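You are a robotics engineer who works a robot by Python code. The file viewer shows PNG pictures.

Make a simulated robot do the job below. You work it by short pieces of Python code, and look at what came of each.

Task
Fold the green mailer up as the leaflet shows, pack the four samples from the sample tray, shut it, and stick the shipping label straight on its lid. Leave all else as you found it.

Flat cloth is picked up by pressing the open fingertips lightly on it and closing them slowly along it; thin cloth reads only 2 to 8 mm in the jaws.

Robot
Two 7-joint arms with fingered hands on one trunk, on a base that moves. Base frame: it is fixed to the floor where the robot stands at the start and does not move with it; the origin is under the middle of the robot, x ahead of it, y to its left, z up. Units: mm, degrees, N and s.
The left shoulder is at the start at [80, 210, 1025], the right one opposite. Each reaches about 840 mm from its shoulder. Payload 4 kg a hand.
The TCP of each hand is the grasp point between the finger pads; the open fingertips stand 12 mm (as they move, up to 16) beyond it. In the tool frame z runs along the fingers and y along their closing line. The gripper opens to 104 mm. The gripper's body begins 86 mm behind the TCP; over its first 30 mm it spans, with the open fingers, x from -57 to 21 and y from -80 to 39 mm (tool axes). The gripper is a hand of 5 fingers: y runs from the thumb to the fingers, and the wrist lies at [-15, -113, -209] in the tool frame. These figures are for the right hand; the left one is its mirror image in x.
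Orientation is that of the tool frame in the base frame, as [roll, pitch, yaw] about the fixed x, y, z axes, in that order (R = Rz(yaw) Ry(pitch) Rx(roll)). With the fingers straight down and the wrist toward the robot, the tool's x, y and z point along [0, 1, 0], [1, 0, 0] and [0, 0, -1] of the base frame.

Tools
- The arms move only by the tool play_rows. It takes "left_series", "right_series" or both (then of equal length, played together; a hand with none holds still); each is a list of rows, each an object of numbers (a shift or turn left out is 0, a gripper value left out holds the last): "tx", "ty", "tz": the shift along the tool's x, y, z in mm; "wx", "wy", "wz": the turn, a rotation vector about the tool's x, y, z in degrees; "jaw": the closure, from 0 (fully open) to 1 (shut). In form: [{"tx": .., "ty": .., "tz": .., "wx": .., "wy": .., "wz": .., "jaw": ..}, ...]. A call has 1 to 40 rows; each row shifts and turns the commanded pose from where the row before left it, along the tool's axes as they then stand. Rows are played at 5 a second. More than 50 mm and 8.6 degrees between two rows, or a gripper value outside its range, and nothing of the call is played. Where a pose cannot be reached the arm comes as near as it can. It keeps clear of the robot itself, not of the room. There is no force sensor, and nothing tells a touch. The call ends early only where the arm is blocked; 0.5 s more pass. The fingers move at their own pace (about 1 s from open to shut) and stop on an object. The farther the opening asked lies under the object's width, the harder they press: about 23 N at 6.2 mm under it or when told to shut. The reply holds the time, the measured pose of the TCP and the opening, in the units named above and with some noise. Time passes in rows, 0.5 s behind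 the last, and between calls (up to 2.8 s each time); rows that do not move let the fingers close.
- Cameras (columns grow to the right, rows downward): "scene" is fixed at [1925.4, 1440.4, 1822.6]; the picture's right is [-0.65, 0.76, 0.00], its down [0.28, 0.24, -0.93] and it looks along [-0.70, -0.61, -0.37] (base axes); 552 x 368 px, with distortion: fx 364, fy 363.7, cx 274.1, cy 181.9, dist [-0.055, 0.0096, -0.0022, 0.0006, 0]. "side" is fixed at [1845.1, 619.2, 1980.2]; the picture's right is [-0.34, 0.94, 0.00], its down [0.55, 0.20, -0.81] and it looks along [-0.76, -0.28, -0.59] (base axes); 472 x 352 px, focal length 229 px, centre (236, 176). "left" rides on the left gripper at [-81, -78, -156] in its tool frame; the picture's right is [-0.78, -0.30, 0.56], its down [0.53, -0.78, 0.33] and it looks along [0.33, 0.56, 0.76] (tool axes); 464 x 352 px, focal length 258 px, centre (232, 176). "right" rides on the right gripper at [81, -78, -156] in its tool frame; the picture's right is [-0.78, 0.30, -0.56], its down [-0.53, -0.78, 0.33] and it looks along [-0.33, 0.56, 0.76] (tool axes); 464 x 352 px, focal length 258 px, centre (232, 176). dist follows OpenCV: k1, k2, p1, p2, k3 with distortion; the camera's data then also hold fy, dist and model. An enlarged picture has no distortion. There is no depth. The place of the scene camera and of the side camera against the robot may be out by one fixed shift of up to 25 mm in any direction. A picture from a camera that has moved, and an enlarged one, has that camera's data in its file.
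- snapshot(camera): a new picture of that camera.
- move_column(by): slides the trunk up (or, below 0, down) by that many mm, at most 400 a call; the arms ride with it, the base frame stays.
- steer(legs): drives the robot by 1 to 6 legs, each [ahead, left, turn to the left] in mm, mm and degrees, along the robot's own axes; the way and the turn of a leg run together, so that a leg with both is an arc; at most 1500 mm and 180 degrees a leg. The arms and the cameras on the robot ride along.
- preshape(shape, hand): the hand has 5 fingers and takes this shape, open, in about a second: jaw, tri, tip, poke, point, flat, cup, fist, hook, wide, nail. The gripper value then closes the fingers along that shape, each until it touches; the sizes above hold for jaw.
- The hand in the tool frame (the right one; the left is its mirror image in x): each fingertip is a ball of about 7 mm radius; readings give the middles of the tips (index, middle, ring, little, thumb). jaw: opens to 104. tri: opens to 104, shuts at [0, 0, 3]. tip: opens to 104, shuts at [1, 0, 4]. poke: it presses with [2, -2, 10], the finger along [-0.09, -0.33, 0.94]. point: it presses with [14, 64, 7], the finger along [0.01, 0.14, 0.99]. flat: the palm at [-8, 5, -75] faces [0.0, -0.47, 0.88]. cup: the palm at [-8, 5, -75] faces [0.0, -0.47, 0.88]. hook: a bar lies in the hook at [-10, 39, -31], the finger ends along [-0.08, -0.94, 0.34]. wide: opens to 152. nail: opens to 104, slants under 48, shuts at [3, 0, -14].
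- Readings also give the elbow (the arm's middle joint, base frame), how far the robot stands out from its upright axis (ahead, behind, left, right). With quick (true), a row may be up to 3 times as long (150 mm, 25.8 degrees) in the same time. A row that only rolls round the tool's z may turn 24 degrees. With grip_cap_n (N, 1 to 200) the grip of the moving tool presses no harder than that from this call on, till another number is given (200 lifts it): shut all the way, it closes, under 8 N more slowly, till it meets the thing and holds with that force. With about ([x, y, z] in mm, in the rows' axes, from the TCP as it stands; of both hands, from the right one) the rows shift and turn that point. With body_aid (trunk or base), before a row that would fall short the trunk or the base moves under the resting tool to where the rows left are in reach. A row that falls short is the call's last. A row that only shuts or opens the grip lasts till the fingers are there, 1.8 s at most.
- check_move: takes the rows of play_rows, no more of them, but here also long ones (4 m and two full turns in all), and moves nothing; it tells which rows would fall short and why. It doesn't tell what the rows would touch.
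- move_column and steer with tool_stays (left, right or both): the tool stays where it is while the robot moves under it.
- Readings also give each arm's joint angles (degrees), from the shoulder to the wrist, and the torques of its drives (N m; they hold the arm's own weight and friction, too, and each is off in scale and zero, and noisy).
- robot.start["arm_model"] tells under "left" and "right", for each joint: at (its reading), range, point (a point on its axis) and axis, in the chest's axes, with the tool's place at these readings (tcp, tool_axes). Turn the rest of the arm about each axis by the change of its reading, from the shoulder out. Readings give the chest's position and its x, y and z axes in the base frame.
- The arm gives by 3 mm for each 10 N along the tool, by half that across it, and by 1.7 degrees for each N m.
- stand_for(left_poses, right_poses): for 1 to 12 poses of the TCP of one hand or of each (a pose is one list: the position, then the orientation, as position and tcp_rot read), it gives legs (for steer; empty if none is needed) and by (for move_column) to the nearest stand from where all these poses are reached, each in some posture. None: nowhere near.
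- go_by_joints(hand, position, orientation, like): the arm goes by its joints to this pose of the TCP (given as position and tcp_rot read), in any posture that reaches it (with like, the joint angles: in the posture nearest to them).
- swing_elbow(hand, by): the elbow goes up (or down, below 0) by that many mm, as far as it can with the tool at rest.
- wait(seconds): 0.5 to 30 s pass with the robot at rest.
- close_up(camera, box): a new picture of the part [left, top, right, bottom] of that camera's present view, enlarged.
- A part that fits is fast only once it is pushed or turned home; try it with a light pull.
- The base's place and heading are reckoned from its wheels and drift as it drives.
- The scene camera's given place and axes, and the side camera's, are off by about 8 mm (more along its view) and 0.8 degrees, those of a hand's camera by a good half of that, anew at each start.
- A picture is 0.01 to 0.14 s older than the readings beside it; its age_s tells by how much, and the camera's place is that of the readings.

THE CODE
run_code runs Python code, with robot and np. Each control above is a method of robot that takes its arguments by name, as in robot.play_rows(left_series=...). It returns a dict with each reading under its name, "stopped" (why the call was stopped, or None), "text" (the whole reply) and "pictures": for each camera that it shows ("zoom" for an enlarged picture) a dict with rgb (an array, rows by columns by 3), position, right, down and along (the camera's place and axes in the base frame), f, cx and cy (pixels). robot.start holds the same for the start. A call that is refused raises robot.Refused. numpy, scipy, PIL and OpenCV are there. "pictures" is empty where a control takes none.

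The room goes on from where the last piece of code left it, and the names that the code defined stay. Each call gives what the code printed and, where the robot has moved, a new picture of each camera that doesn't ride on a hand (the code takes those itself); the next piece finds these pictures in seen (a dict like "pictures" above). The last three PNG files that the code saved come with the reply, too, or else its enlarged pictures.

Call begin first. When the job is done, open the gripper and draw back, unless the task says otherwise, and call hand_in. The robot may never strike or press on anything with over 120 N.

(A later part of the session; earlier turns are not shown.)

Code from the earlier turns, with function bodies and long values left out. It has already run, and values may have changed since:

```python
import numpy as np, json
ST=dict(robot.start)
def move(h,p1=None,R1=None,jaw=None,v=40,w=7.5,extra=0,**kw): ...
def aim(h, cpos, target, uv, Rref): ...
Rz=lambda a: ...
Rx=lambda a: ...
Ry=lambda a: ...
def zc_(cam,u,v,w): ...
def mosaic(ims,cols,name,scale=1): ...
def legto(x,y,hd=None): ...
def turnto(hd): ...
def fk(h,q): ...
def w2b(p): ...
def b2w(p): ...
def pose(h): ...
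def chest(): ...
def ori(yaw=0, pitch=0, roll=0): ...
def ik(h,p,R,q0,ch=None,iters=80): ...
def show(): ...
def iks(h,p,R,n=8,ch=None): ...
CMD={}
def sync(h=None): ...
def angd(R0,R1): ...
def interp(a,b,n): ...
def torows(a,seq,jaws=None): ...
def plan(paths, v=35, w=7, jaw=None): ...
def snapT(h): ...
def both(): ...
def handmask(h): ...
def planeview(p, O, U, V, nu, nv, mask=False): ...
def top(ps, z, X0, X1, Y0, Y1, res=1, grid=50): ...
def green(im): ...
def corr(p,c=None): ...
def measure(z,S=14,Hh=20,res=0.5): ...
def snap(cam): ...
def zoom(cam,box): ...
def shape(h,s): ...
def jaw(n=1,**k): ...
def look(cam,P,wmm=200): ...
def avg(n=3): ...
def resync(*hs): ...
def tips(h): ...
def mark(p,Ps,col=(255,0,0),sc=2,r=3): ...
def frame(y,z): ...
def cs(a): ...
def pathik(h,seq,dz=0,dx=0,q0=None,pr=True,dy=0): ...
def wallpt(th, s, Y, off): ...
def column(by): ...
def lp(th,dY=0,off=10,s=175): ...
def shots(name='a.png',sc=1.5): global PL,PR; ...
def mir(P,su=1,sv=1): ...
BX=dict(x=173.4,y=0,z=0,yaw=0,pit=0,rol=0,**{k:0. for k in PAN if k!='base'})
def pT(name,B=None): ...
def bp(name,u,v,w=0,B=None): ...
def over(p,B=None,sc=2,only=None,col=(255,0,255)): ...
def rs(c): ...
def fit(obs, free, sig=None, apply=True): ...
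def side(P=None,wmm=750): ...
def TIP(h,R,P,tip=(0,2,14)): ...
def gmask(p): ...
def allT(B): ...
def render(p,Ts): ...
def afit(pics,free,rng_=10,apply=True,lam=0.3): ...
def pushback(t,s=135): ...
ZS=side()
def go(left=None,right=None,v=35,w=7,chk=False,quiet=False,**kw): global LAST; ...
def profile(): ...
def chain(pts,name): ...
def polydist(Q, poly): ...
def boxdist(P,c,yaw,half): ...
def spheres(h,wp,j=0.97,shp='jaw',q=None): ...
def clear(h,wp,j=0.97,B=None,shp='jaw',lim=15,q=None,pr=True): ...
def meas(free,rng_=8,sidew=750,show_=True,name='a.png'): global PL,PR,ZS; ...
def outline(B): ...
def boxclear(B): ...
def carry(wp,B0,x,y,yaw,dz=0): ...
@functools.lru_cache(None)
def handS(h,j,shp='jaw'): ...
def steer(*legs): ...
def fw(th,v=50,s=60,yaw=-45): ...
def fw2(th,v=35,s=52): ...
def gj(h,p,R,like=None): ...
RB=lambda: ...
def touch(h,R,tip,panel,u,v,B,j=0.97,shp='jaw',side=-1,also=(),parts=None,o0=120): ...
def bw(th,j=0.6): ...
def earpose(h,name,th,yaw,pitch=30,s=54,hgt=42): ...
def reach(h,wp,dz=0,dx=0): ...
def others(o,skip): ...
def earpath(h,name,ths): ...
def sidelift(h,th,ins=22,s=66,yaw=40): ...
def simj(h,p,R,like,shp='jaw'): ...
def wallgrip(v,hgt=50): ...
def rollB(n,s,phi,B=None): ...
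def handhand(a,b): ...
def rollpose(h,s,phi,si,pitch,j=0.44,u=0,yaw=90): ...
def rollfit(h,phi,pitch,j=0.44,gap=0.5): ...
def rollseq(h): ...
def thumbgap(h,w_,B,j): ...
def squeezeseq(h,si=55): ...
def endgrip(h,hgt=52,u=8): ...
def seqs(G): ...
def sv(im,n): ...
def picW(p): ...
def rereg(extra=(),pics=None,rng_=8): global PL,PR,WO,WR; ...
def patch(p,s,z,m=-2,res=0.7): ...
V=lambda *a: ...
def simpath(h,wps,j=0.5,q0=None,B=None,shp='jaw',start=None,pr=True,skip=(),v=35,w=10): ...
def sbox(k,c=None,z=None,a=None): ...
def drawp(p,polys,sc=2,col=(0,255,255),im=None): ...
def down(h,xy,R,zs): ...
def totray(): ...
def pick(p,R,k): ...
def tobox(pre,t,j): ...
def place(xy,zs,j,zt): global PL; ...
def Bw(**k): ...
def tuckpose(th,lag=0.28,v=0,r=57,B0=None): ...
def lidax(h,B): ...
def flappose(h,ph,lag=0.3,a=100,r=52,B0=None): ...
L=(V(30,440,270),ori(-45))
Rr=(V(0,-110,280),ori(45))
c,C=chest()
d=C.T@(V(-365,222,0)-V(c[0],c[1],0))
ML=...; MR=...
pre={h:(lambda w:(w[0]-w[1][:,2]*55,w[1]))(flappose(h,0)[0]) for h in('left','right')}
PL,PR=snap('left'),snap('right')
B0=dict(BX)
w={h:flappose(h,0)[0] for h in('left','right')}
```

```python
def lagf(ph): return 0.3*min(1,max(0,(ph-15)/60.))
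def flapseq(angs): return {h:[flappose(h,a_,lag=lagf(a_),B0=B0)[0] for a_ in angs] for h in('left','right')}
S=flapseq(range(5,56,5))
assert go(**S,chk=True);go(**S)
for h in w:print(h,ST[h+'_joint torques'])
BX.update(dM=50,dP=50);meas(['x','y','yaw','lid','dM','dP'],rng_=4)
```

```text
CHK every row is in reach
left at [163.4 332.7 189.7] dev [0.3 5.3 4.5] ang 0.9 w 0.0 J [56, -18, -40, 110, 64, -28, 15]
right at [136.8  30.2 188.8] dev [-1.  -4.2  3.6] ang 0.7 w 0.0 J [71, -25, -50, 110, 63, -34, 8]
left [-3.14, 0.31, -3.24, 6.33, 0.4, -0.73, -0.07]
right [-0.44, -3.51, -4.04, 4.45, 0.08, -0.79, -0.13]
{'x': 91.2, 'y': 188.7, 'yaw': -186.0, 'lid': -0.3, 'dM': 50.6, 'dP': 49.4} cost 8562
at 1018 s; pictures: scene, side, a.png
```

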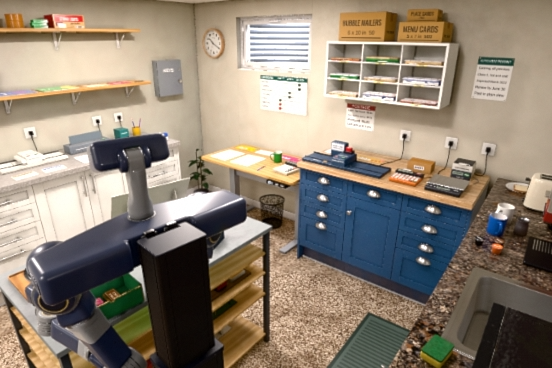

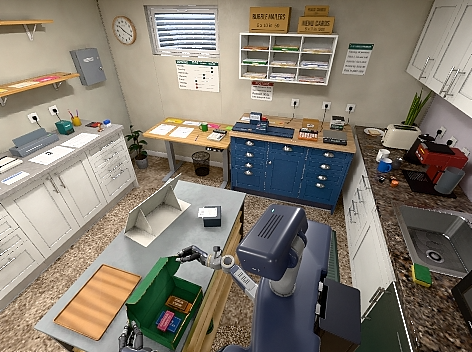

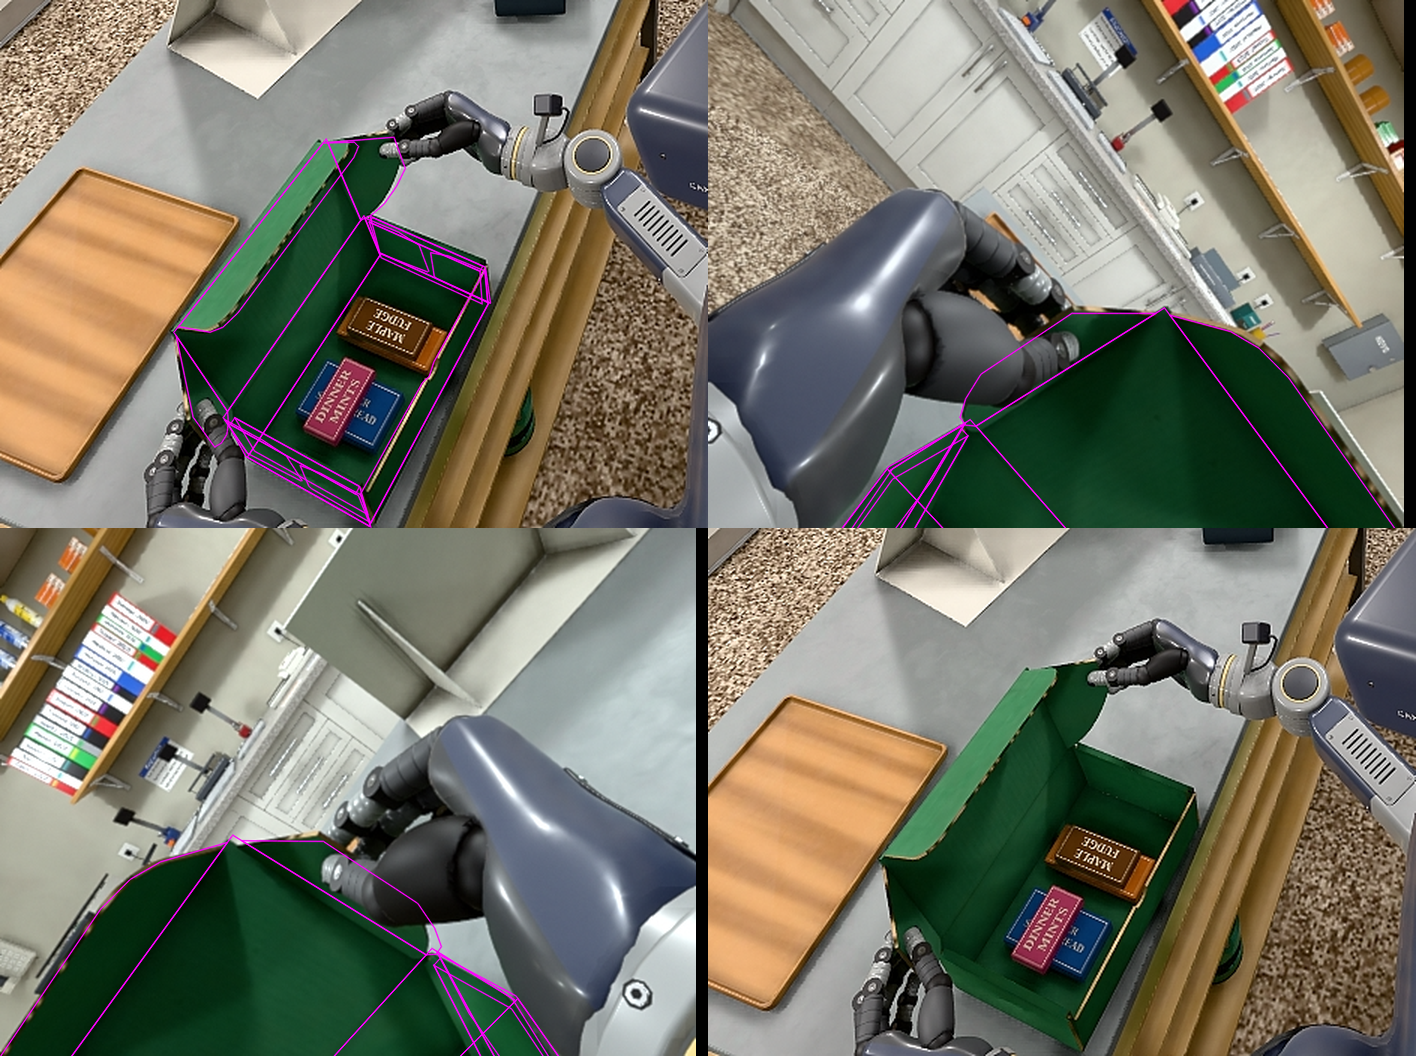

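```python
afit([ZS,PL,PR],['x','y','z','pit','yaw','lid','back','dM','dP'],3,apply=False)
def flapseq(angs,d=(0,0,0)): 
    return {h:[(lambda w:(w[0]+V(*d),w[1]))(flappose(h,a_,lag=lagf(a_),B0=B0)[0]) for a_ in angs] for h in('left','right')}
S=flapseq(range(60,86,5),(0,0,-3))
assert go(**S,chk=True);go(**S)
for h in w:print(h,ST[h+'_joint torques'])
BX.update(dM=80,dP=80);meas(['x','y','z','pit','yaw','lid'],rng_=4)
```

```text
{'x': 91.2, 'y': 188.7, 'z': 0.0, 'pit': 0.0, 'yaw': -186.0, 'lid': -0.3, 'back': 83.2, 'dM': 50.6, 'dP': 49.4} cost 8469
CHK left hand would fall short: row 5, 6 (row 5: the arm would meet the robot's body; short by 5.0 mm and 3.0 degrees; another posture of the arm reaches the last pose; with body_aid the robot looks for a place from which the rows are in reach)
Traceback (most recent call last):
  File "code153", line 5, in <module>
    assert go(**S,chk=True);go(**S)
           ~~^^^^^^^^^^^^^^
AssertionError
at 1018 s; pictures: scene, side
```

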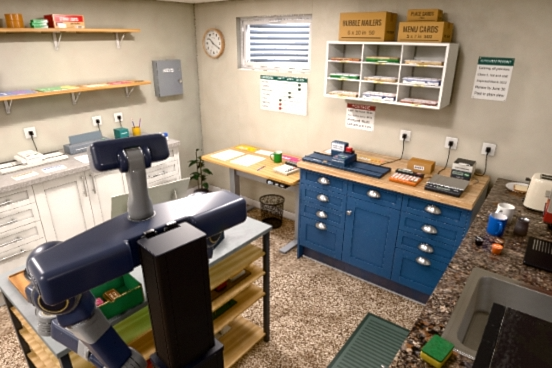

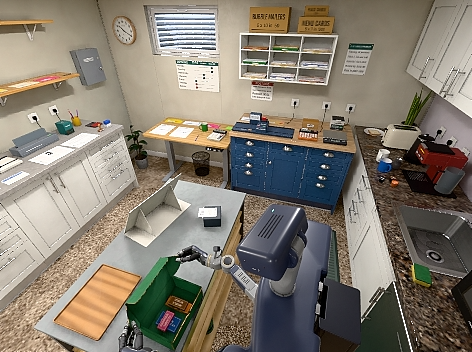

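```python
dv=RB()@V(45,0,0)
S={h:[(CMD[h][0]+dv*t+V(0,0,0),CMD[h][1]) for t in(0.25,0.5,0.75,1)] for h in('left','right')}
assert go(**S,chk=True);go(**S,v=8)
B0['x']+=dv[0];B0['y']+=dv[1];BX['x']+=dv[0];BX['y']+=dv[1]
meas(['x','y','yaw','lid','back','dM','dP'],rng_=6)
S=flapseq(range(60,106,5),(0,0,-3));go(**S,chk=True)
```

```text
CHK every row is in reach
left at [208.5 326.3 188.7] dev [0.7 3.5 3.5] ang 0.5 w 0.0 J [58, -6, -50, 102, 55, -20, 32]
right at [182.9  27.2 188.3] dev [ 0.3 -2.6  3.1] ang 0.5 w 0.0 J [84, -14, -70, 102, 57, -26, 21]
{'x': 113.6, 'y': 185.9, 'yaw': -185.0, 'lid': 3.6, 'back': 73.5, 'dM': 50.4, 'dP': 49.9} cost 9185
CHK every row is in reach
at 1020 s; pictures: scene, side, a.png
```

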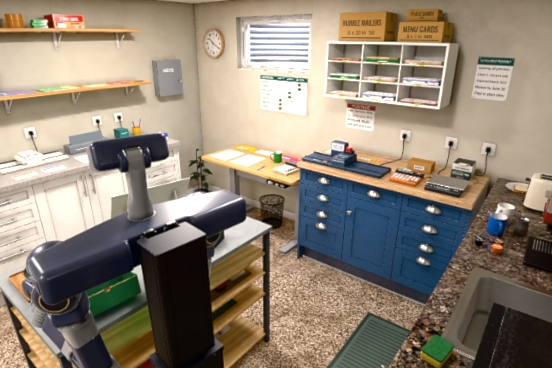

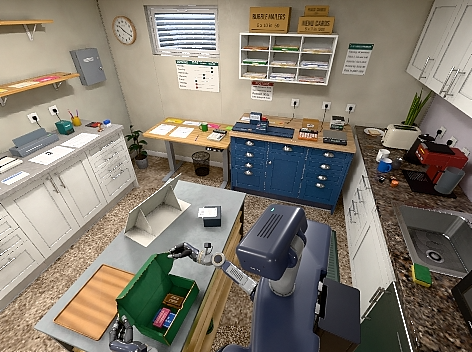

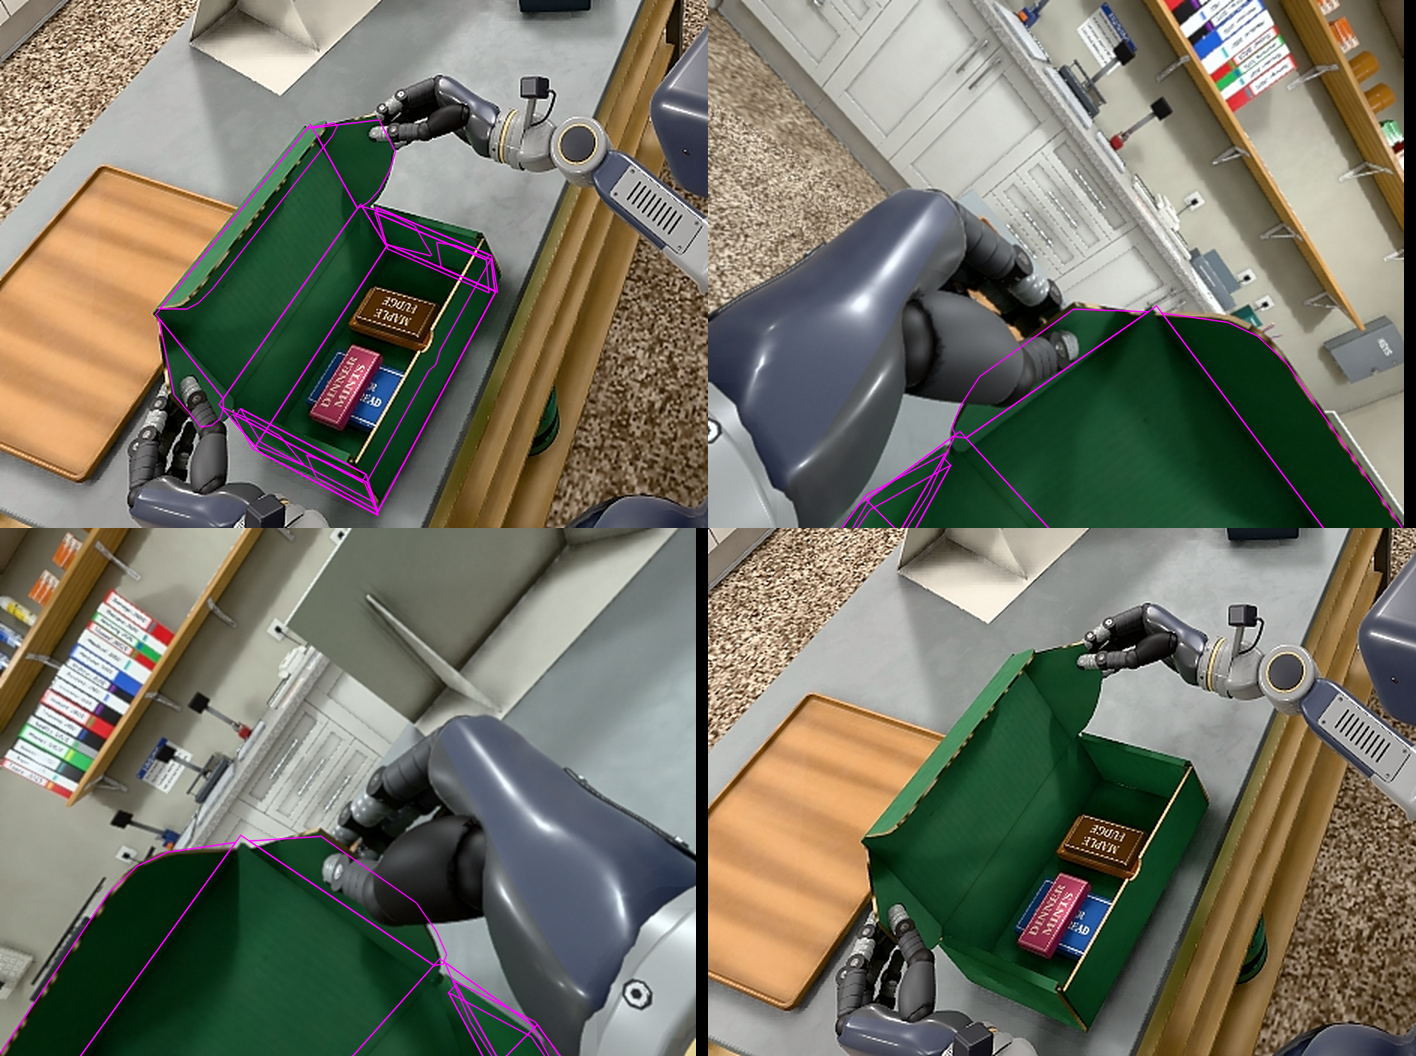

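```python
def shiftboth(d,v=4):
    S={h:(CMD[h][0]+V(*d),CMD[h][1]) for h in('left','right')};go(**S,v=v)
    for h in S:print(ST[h+'_joint torques'])
shiftboth((0,0,11))
BX.update(back=84,lid=3,x=BX['x']+20)
meas(['x','y','z','pit','yaw','lid','back'],rng_=6)
```

```text
left at [208.  324.3 199. ] dev [0.2 1.5 2.8] ang 0.5 w 0.4 J [59, -6, -52, 104, 49, -21, 38]
right at [184.   26.2 197.8] dev [ 1.4 -3.6  1.6] ang 0.4 w 0.0 J [86, -14, -73, 104, 53, -27, 25]
[-2.59, 3.06, -1.39, 8.12, 0.58, 0.57, -0.07]
[-0.49, -2.65, -2.73, 7.25, 0.59, 0.07, 0.02]
{'x': 136.4, 'y': 183.6, 'z': 7.6, 'pit': -1.3, 'yaw': -184.8, 'lid': -2.8, 'back': 85.3} cost 8129
at 1021 s; pictures: scene, side, a.png
```

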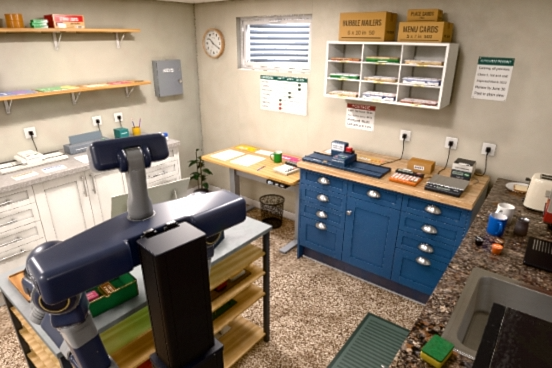

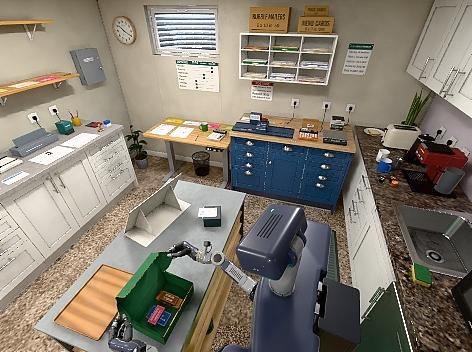

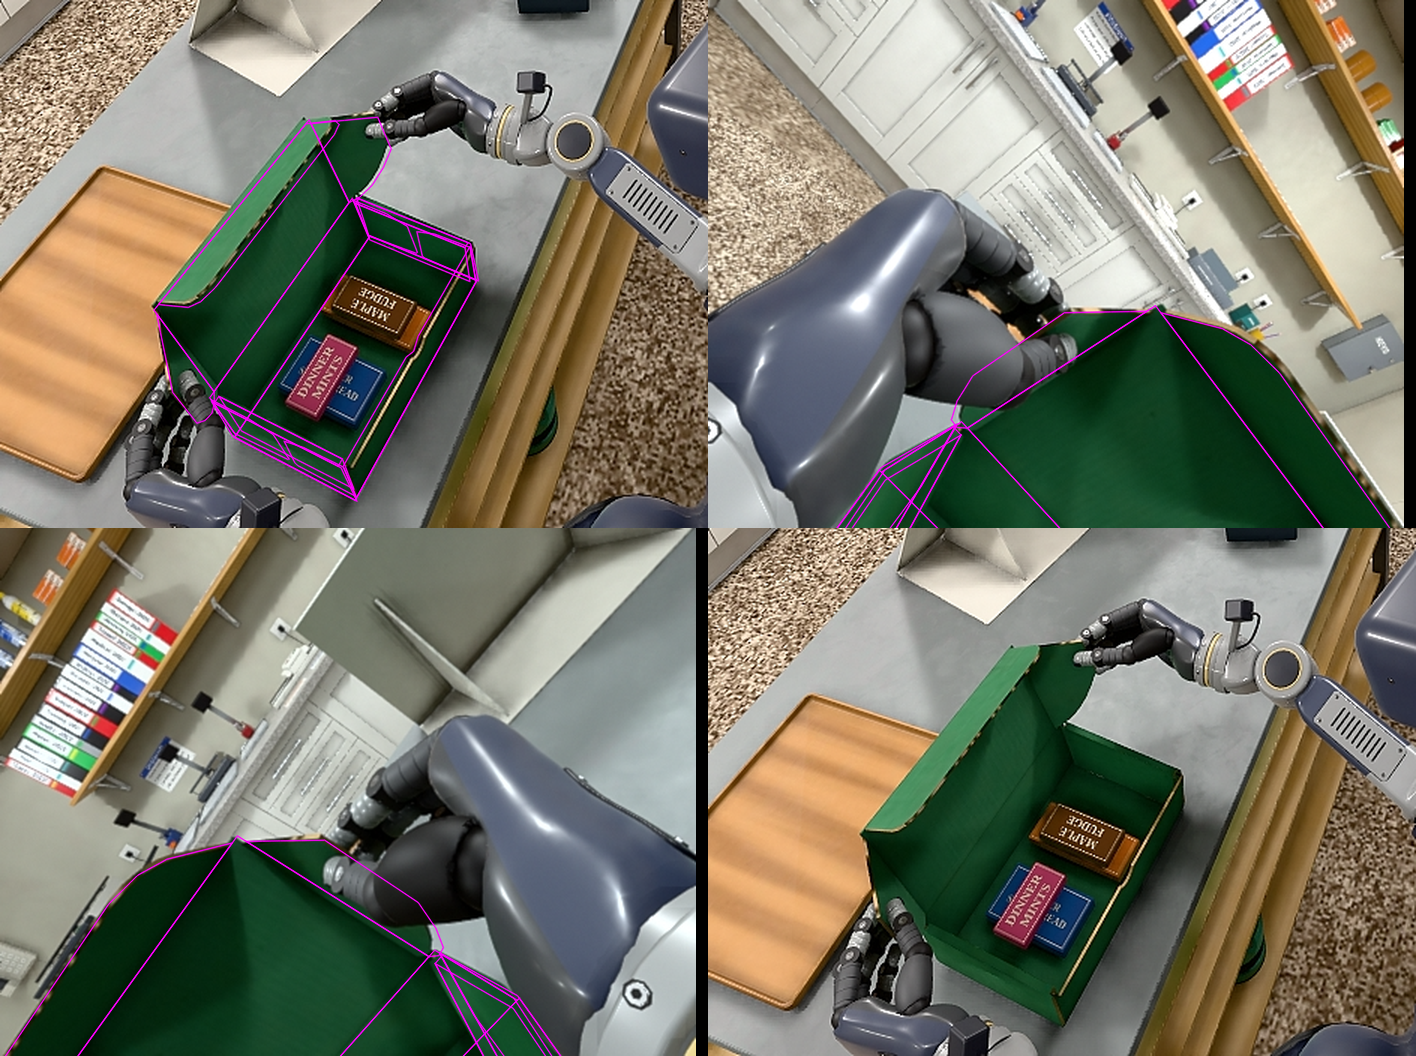

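```python
shiftboth((0,0,-7))
S=flapseq(range(60,101,5),(0,0,4))
assert go(**S,chk=True);go(**S)
for h in w:print(h,ST[h+'_joint torques'])
BX.update(dM=95,dP=95,z=0,pit=0);meas(['x','y','z','pit','yaw','lid','dM','dP'],rng_=4)
```

```text
left at [208.3 324.8 191.4] dev [0.5 2.  2.2] ang 0.5 w 0.0 J [58, -6, -51, 103, 53, -20, 33]
right at [185.3  28.2 190.9] dev [ 2.7 -1.6  1.7] ang 0.4 w 0.0 J [84, -14, -72, 102, 56, -26, 22]
[-2.6, 2.04, -1.39, 8.26, 0.43, 0.41, -0.12]
[-0.46, -1.99, -2.77, 6.83, 0.5, 0.06, -0.01]
CHK every row is in reach
left at [194.  285.9 192.5] dev [0.4 3.3 2.9] ang 0.8 w 0.0 J [71, -25, -78, 100, -101, -24, 165]
right at [175.6  71.2 190.8] dev [ 0.1 -0.5  1.2] ang 0.7 w 0.0 J [78, -40, -73, 98, 40, 11, 12]
left [-3.04, -3.8, -3.77, 5.42, -0.28, 1.58, -0.06]
right [-0.42, -7.09, -6.04, 4.48, -0.37, -0.65, 0.12]
{'x': 143.8, 'y': 176.9, 'z': -0.2, 'pit': -1.9, 'yaw': -183.3, 'lid': -1.5, 'dM': 95.0, 'dP': 98.5} cost 9965
at 1025 s; pictures: scene, side, a.png
```

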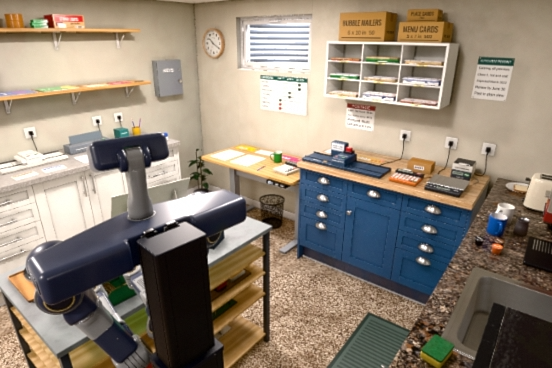

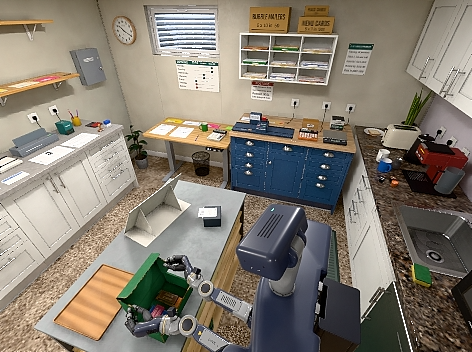

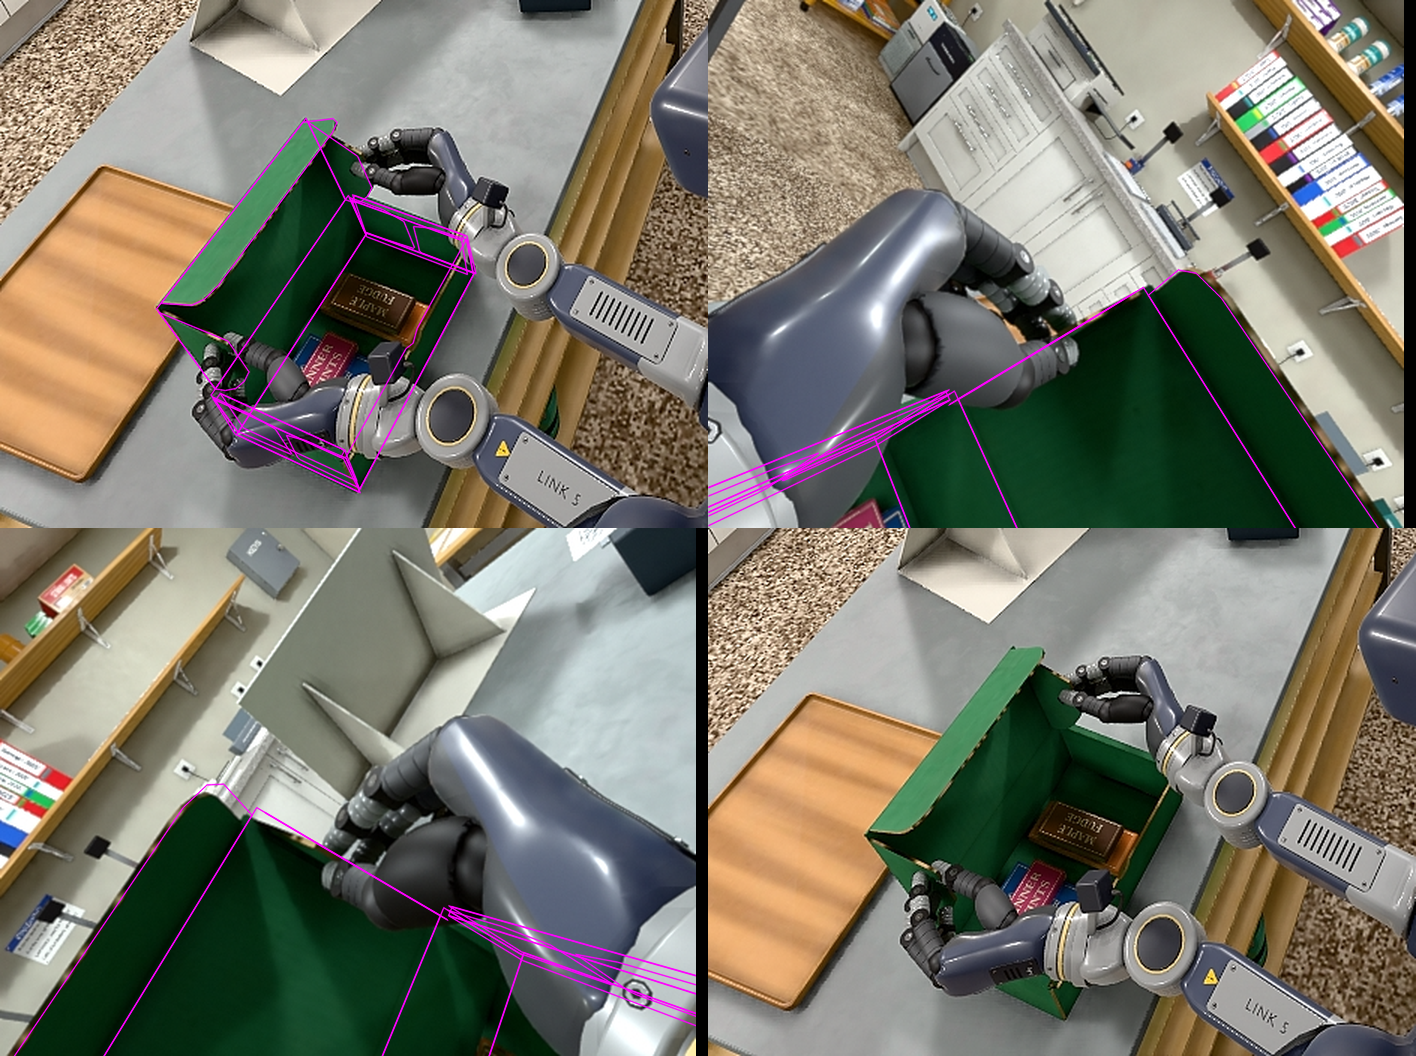

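```python
for j in (0.85,0.7,0.55,0.4,0.3):jaw(left=j,right=j)
BX.update(dM=62,dP=62,z=0,pit=0);meas(['x','y','yaw','lid','back','dM','dP'],rng_=4)
S={h:[(CMD[h][0]-CMD[h][1][:,2]*40,CMD[h][1])] for h in('left','right')}
go(**S,chk=True)
for h in S:simpath(h,S[h],0.3)
```

```text
left w 14.5 tips [[-6.3, 15.7, 3.8], [11.2, 16.5, 4.0], [27.3, 16.7, 0.1], [42.2, 16.9, -12.7], [-0.3, -16.7, 2.5]]
right w 17.2 tips [[5.6, 16.4, 4.8], [-11.4, 15.7, 4.0], [-26.3, 15.4, -0.8], [-42.2, 17.1, -11.6], [-0.3, -16.5, 2.3]]
left w 29.3 tips [[-6.1, 23.8, 3.7], [11.0, 23.6, 4.0], [27.9, 22.6, -0.1], [42.1, 24.8, -13.2], [0.0, -24.0, 3.0]]
right w 31.4 tips [[6.3, 24.4, 3.7], [-11.1, 22.4, 3.9], [-27.6, 23.6, 0.5], [-42.4, 24.9, -11.2], [-0.8, -23.6, 3.1]]
left w 47.2 tips [[-6.1, 31.4, 3.6], [10.6, 32.0, 4.8], [28.5, 30.9, 0.5], [41.7, 32.6, -12.0], [0.5, -31.2, 3.0]]
right w 47.7 tips [[6.4, 31.1, 3.8], [-10.7, 30.8, 3.8], [-26.9, 30.3, 0.5], [-42.1, 33.1, -12.0], [-1.2, -31.7, 2.9]]
left w 60.8 tips [[-6.1, 37.4, 4.2], [10.3, 38.8, 3.5], [27.1, 39.0, 0.5], [43.0, 41.0, -12.3], [0.4, -38.6, 3.1]]
right w 62.3 tips [[5.6, 39.2, 3.3], [-11.2, 38.0, 3.8], [-26.7, 38.6, 0.0], [-42.1, 40.5, -11.4], [-0.5, -39.2, 2.7]]
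left w 69.9 tips [[-6.5, 43.3, 3.5], [11.4, 44.5, 4.5], [28.9, 43.7, -0.3], [42.2, 44.6, -13.1], [1.2, -43.9, 2.3]]
right w 72.2 tips [[5.7, 42.4, 3.3], [-10.6, 43.5, 3.9], [-27.8, 44.1, 0.6], [-41.7, 44.7, -13.1], [0.1, -43.6, 2.8]]
{'x': 149.9, 'y': 176.2, 'yaw': -183.3, 'lid': 1.3, 'back': 83.9, 'dM': 61.1, 'dP': 69.4} cost 8916
CHK every row is in reach
   [157. 299. 191.] [35, -15, -55, 106, -89, -35, 164] err 0.0 marg 8 {'dM': (0.5, 'middle')}
   [137.  61. 191.] [61, -33, -65, 105, 68, 17, -8] err 0.0 marg 29 {'dP': (1.6, 'middle')}
at 1031 s; pictures: scene, side, a.png
```

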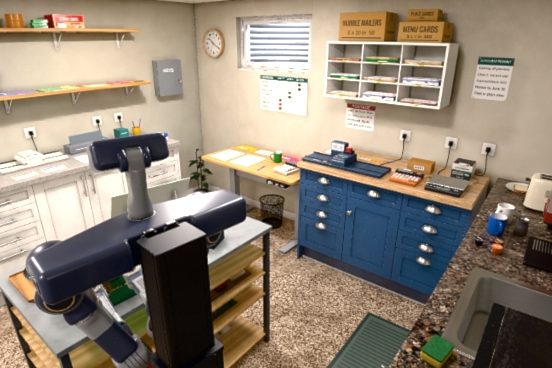

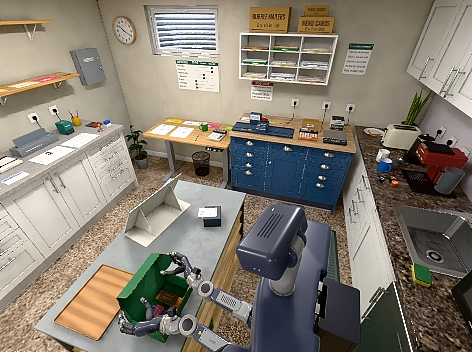

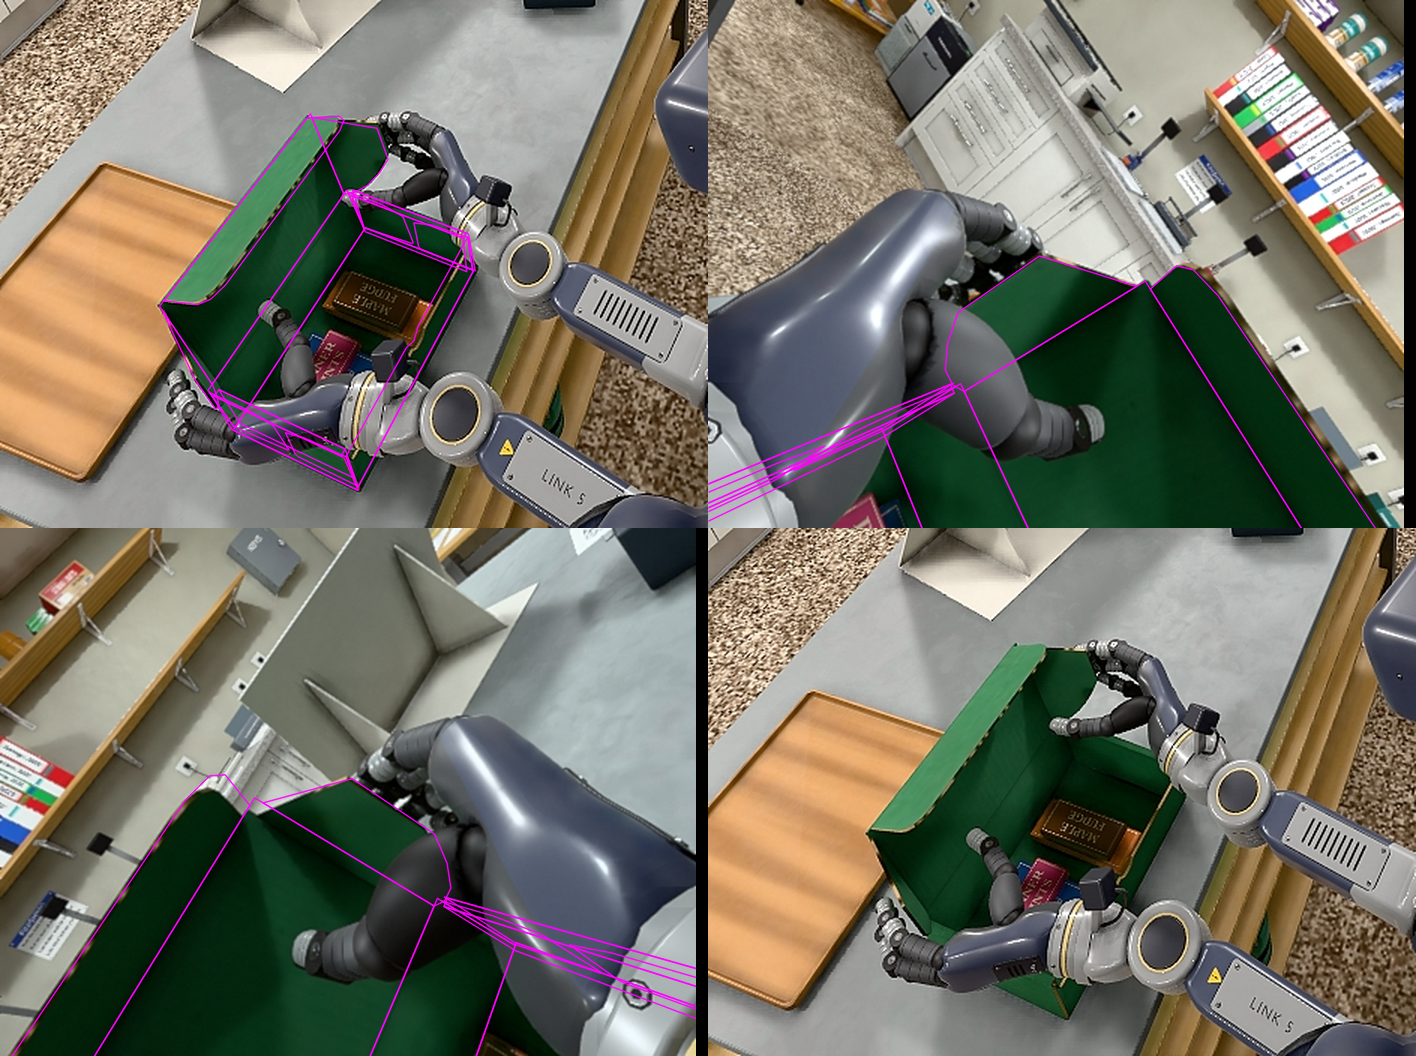

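```python
S={}
for h in('left','right'):
    p,R=CMD[h];A,N,E=lidax(h,BX);s=1 if h=='left' else -1
    p1=p-R[:,2]*45+R[:,1]*5
    R2=Rz(-s*25)@R
    S[h]=[(p+R[:,1]*4-R[:,2]*5,R),(p1,R),(p1+E*70+N*15+V(0,0,15),Rz(-s*10)@R),(p1+E*150+N*15+V(0,0,40),R2)]
    simpath(h,S[h],0.3)
ok=go(**S,chk=True)
if ok:go(**S,v=25)
```

```text
[191. 288. 190.] [61, -12, -80, 100, -87, -35, 162] err 0.0 marg 10 {'dM': (6.3, 'middle')}
   [155. 306. 191.] [34, -17, -52, 107, -89, -33, 164] err 0.0 marg 8 {'dM': (4.8, 'middle')}
   [144. 377. 207.] [23, -20, -18, 117, -6, -10, 89] err 0.0 marg 30 {}
   [149. 457. 232.] [-43, -19, 66, 113, 77, -30, 33] err 0.0 marg 29 {}
   [172.  67. 190.] [76, -37, -74, 99, 53, 12, 1] err 0.0 marg 29 {'dP': (6.1, 'middle')}
   [133.  55. 191.] [54, -27, -63, 106, 79, 23, -13] err 0.0 marg 34 {'dP': (7.3, 'middle')}
   [114. -14. 207.] [-23, -18, 15, 116, 127, 20, -34] err 0.0 marg 31 {}
   [110. -94. 232.] [-73, -52, 64, 112, 118, 8, 18] err 0.0 marg 14 {}
CHK every row is in reach
left at [147.3 457.1 233.9] dev [-1.4  0.4  1.5] ang 0.5 w 69.9 J [-64, -46, 65, 114, 34, -2, 96]
right at [110.7 -93.6 232.1] dev [ 1.   0.  -0.3] ang 0.2 w 72.3 J [98, 66, -122, 113, 106, 24, 40]
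at 1036 s; pictures: scene, side
```

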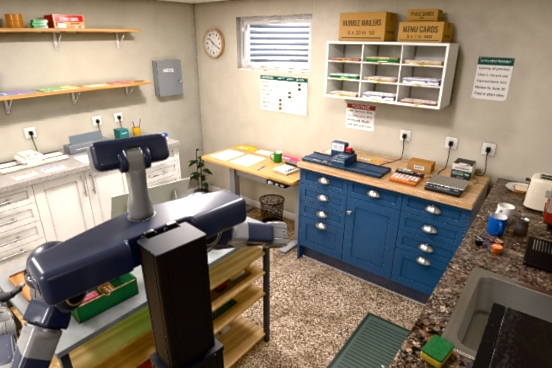

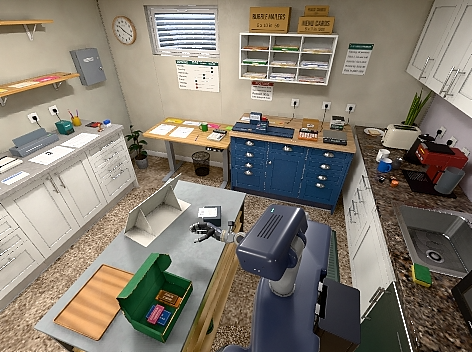

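```python
LV=(V(110,440,250),ori(-50));RV=(V(80,-80,250),ori(45))
for h,wp in(('left',LV),('right',RV)):
    q1,wst=simj(h,*wp,[62,50,-55,100,68,-92,-15])
    if wst>25:gj(h,*wp,[62,50,-55,100,68,-92,-15])
c,C=chest();d=C.T@(V(-325,205,0)-V(c[0],c[1],0));steer([d[0],d[1],0],[0,0,2]);show();print(np.degrees(np.arctan2(chest()[1][1,0],chest()[1][0,0])))
meas(['x','y','yaw','lid','back','dM','dP','tuck'],rng_=4)
afit([PL,PR],['x','y','yaw','lid','back'],3,apply=False);afit([ZS],['x','y','yaw','lid','back'],3,apply=False)
```

```text
target [ 62.  60. -49. 103.  76. -98. -19.] 0.0 worst (-9.5, 'dM', 'little', np.float64(0.5), array([173.1, 255.4, 248.4]))
target [ 58.  62. -49.  98.  79. -97. -25.] 0.0 worst (46.0, 'dP', 'index', np.float64(0.64), array([122.4, -19.6, 237.2]))
right gj dev [-0.   1.1  0.1] 0.1 [66, 70, -61, 98, 88, -86, -24]
left [179.  460.4 232.4] y [0.74, 0.67, -0.02] z [0.67, -0.74, -0.04] w 69.9 J [-63.8, -46.8, 64.7, 113.6, 34.7, -1.5, 96.0] elb [-338.4  609.4  215.7]
right [130.9 -78.9 249.7] y [0.68, 0.73, 0.0] z [0.0, 0.0, -1.0] w 72.3 J [65.7, 70.4, -61.5, 98.3, 88.1, -85.9, -23.5] elb [-176.  -275.9  304.6]
base [1478.2, 650.8, -88.4] chestW [-325.   204.7  415.5] t 1041.2
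-3.1533969152771415
{'x': 147.3, 'y': 175.9, 'yaw': -183.3, 'lid': 0.6, 'back': 84.1, 'dM': 62.3, 'dP': 67.2, 'tuck': 66.9} cost 10467
{'x': 151.3, 'y': 175.3, 'yaw': -183.5, 'lid': -1.1, 'back': 86.3} cost 5193
{'x': 146.3, 'y': 176.2, 'yaw': -182.9, 'lid': -2.2, 'back': 85.0} cost 4623
at 1041 s; pictures: scene, side, a.png
```

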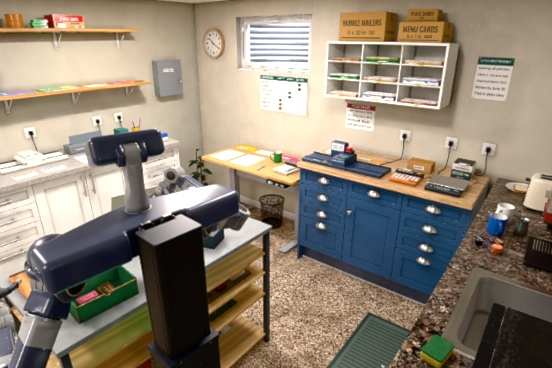

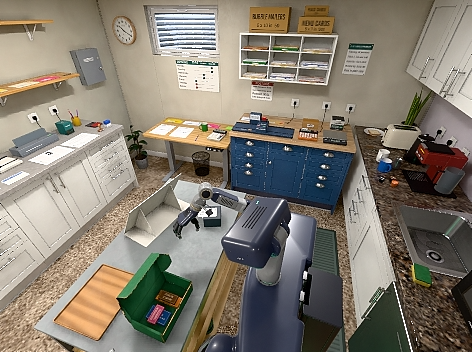

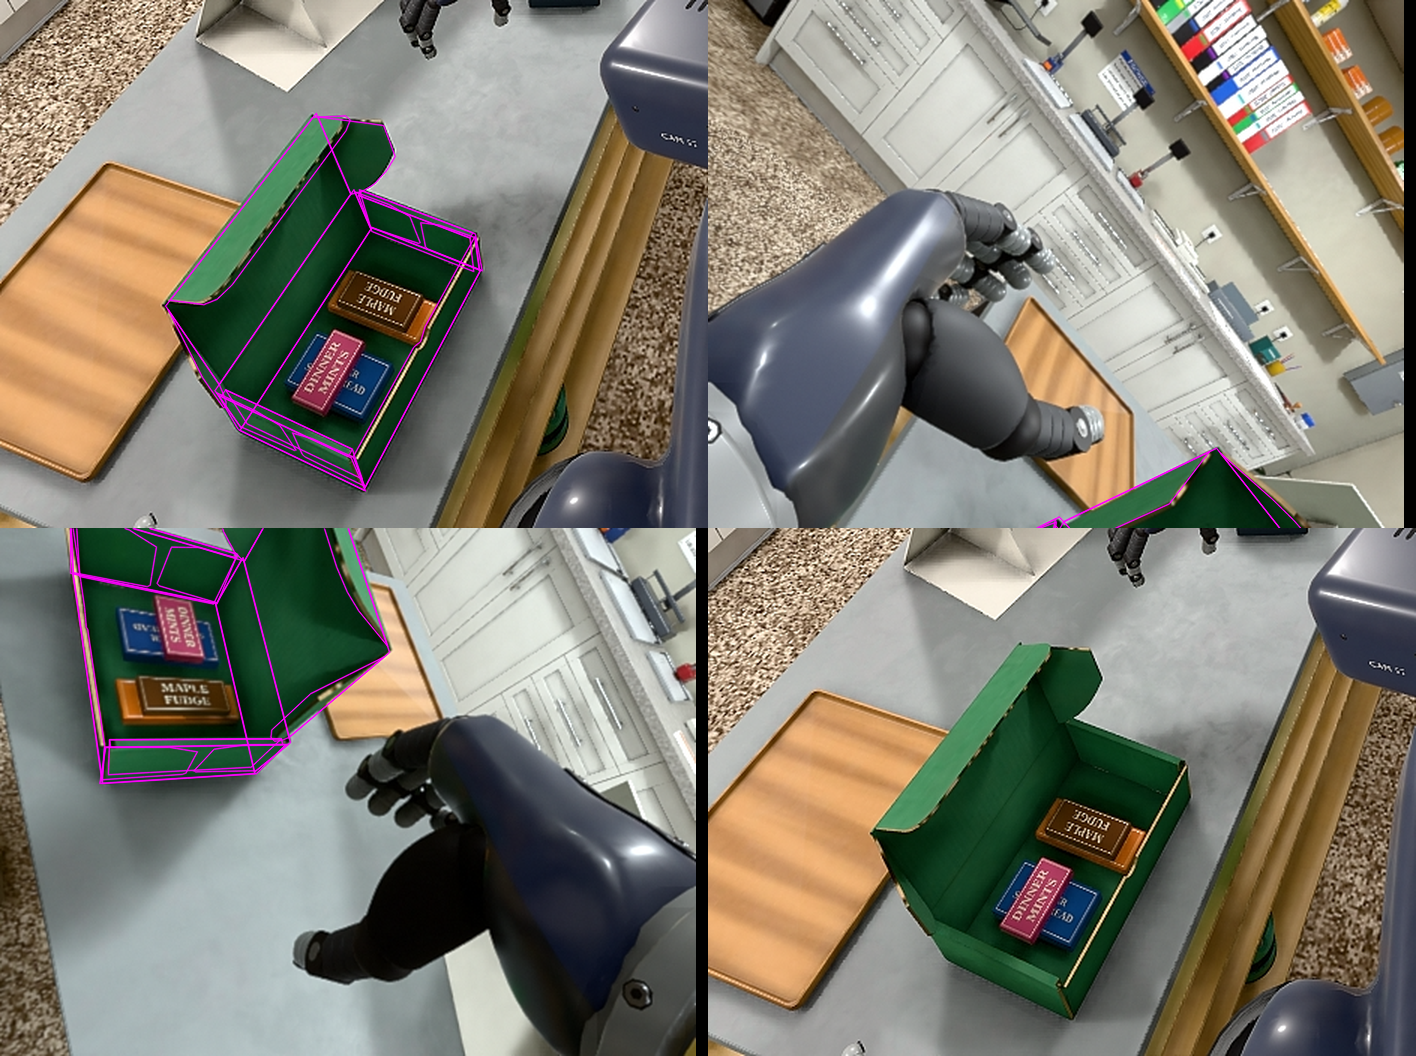

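```python
p,R=CMD['left']
wp=(V(150,600,300),R)
if go(left=wp,chk=True):go(left=wp)
for t in [(V(150,620,330),ori(-30)),(V(100,650,330),ori(-40)),(V(150,600,380),ori(-50,20))]:
    q1,wst=simj('left',*t,[70,55,-50,90,75,-92,-15])
```

```text
CHK every row is in reach
left at [149.6 601.5 301.5] dev [-0.4  1.5  1.5] ang 0.1 w 69.9 J [-60, -48, 96, 104, 114, -35, 28]
target [  73.   75.  -41.   82.   82. -102.  -26.] 0.0 worst (86.4, 'dM', 'thumb', np.float64(0.43), array([187.7, 400. , 261.6]))
target [  79.   75.  -39.   80.   89. -108.  -39.] 0.0 worst (100.4, 'dM', 'thumb', np.float64(0.43), array([177.7, 417.5, 262.9]))
target [  72.   74.  -32.   73.  101. -102.  -44.] 0.0 worst (103.4, 'dM', 'thumb', np.float64(0.43), array([184.1, 431.8, 259.5]))
at 1044 s; pictures: scene, side
```

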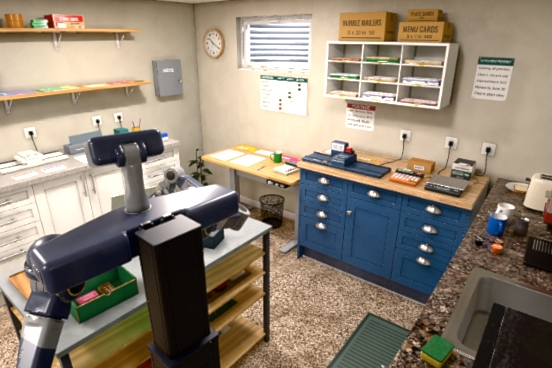

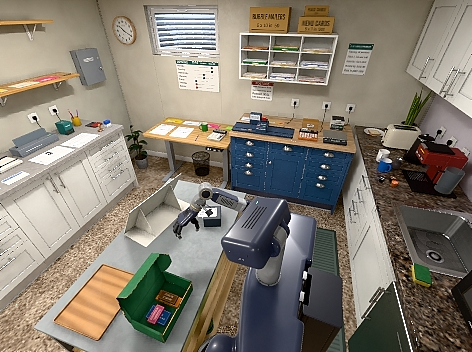

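```python
gj('left',V(130,640,340),ori(-35),[70,55,-50,90,75,-92,-15])
go(left=(V(120,440,250),ori(-50)))
def tipy(j): return 59.5-52.5*j
def twotip(Pf,Pt):
    # tool pose from the centres of the finger tips and the thumb tip; returns centre, y axis, jaw
    D=np.linalg.norm(Pf-Pt);return (Pf+Pt)/2,(Pf-Pt)/D,(59.5-D/2)/52.5
def corner(h,B,ph,a=120,r=33,tau=20,gap=0):
    A,N,E=lidax(h,B);O=bp('lid',-157.2-a,-111.5 if h=='left' else 111.5,0,B);f=np.radians(ph);t=np.radians(tau)
    Pt=O+r*(N*np.sin(f)+E*np.cos(f))+9*(-N*np.cos(f)+E*np.sin(f))
    y=-N*np.cos(t)-E*np.sin(t);z=N*np.sin(t)-E*np.cos(t);D=((Pt-O)@N+9+gap)/np.cos(t)
    R=frame(y,z);return (Pt+y*D/2-z*7,R,(59.5-D/2)/52.5)
def squeeze(B,th,v=30,af=120,r=50,gapf=0,gapt=0):
    B=dict(B);B['tuck']=th
    Pf=bp('lid',-157.2-af,v,-9-gapf,B);Pt=bp('tuck',-306-r,v,-9-gapt,B)
    c,y,j=twotip(Pf,Pt);x=-pT('lid',B)[:3,1];z=np.cross(x,y);R=frame(y,z)
    return (c-z*7,R,j)
c0,C0=chest()
for ch in [(V(-325,205,415),C0),(V(-365,207,450),C0),(V(-385,208,430),C0)]:
    print('chest',ch[0])
    for h in('left','right'):
        q=np.array([48,28,-36,69,104,-68,5.])
        for be in(-5,25,56,68):
            B=Bw(back=min(90,90+be),lid=max(0,be),dM=97,dP=97,tuck=67 if be<60 else 106);wp=corner(h,B,100);q,e,m,pts=ik(h,wp[0],wp[1],q,ch)
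            print(' ',h,be,np.round(q).astype(int).tolist(),round(e,1),round(m),round(wp[2],2),'elb',pts[3],end='');clear(h,wp,wp[2],B,lim=8)
    q=np.array([30,60,-70,100,40,-80,40.])
    for be,th in((56,67),(56,90),(56,110),(67,110)):
        B=Bw(back=90,lid=be,dM=90,dP=90,tuck=th);wp=squeeze(B,th);q,e,m,pts=ik('right',wp[0],wp[1],q,ch)
        print('  sq',be,th,np.round(q).astype(int).tolist(),round(e,1),round(m),round(wp[2],2),'elb',pts[3],end='');clear('right',wp,wp[2],B,lim=8)
```

```text
Traceback (most recent call last):
  File "code161", line 1, in <module>
    gj('left',V(130,640,340),ori(-35),[70,55,-50,90,75,-92,-15])
    ~~^^^^^^^^^^^^^^^^^^^^^^^^^^^^^^^^^^^^^^^^^^^^^^^^^^^^^^^^^^
  File "code65", line 5, in gj
    r=upd(robot.go_by_joints(hand=h,position=[float(x) for x in w2b(p)],orientation=[float(x) for x in R2rpy(WR@R)],**kw))
          ~~~~~~~~~~~~~~~~~~^^^^^^^^^^^^^^^^^^^^^^^^^^^^^^^^^^^^^^^^^^^^^^^^^^^^^^^^^^^^^^^^^^^^^^^^^^^^^^^^^^^^^^^^^^^^^
Refused: it found no way there; nothing moved
at 1044 s; pictures: scene, side
```

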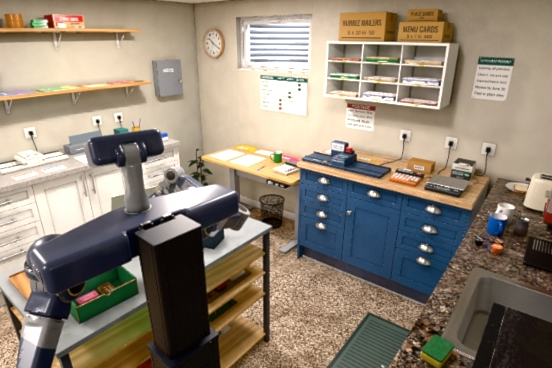

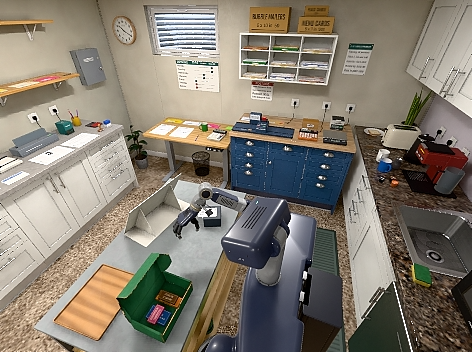

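```python
def trygj(h,p,R,like,lim=25):
    q1,wst=simj(h,p,R,like)
    if wst<lim:return False
    try:gj(h,p,R,q1);return True
    except robot.Refused as e:print('refused',e);return False
Rm=interp(CMD['left'],(V(150,600,300),ori(-50)),2)[0][1]
if trygj('left',V(170,560,310),Rm,[10,25,10,95,80,-70,10]):
    trygj('left',V(130,560,320),ori(-40),[65,55,-45,90,75,-92,-15])
show()
```

```text
target [  44.   46.   14.   85.   67. -109.   -8.] 0.0 worst (121.9, 'dM', 'thumb', np.float64(0.64), array([176.9, 449.3, 226.7]))
refused it found no way there; nothing moved
left [149.6 601.5 301.5] y [0.74, 0.67, -0.02] z [0.67, -0.74, -0.04] w 69.9 J [-60.1, -47.5, 95.9, 104.3, 113.5, -34.7, 28.2] elb [-351.2  595.6  212.7]
right [130.5 -79.  250.5] y [0.68, 0.73, 0.0] z [0.0, 0.0, -1.0] w 72.3 J [65.8, 70.5, -61.4, 98.3, 88.2, -86.0, -23.5] elb [-176.  -275.9  304.6]
base [1478.2, 650.8, -88.4] chestW [-327.   204.9  416. ] t 1043.7
at 1044 s; pictures: scene, side
```

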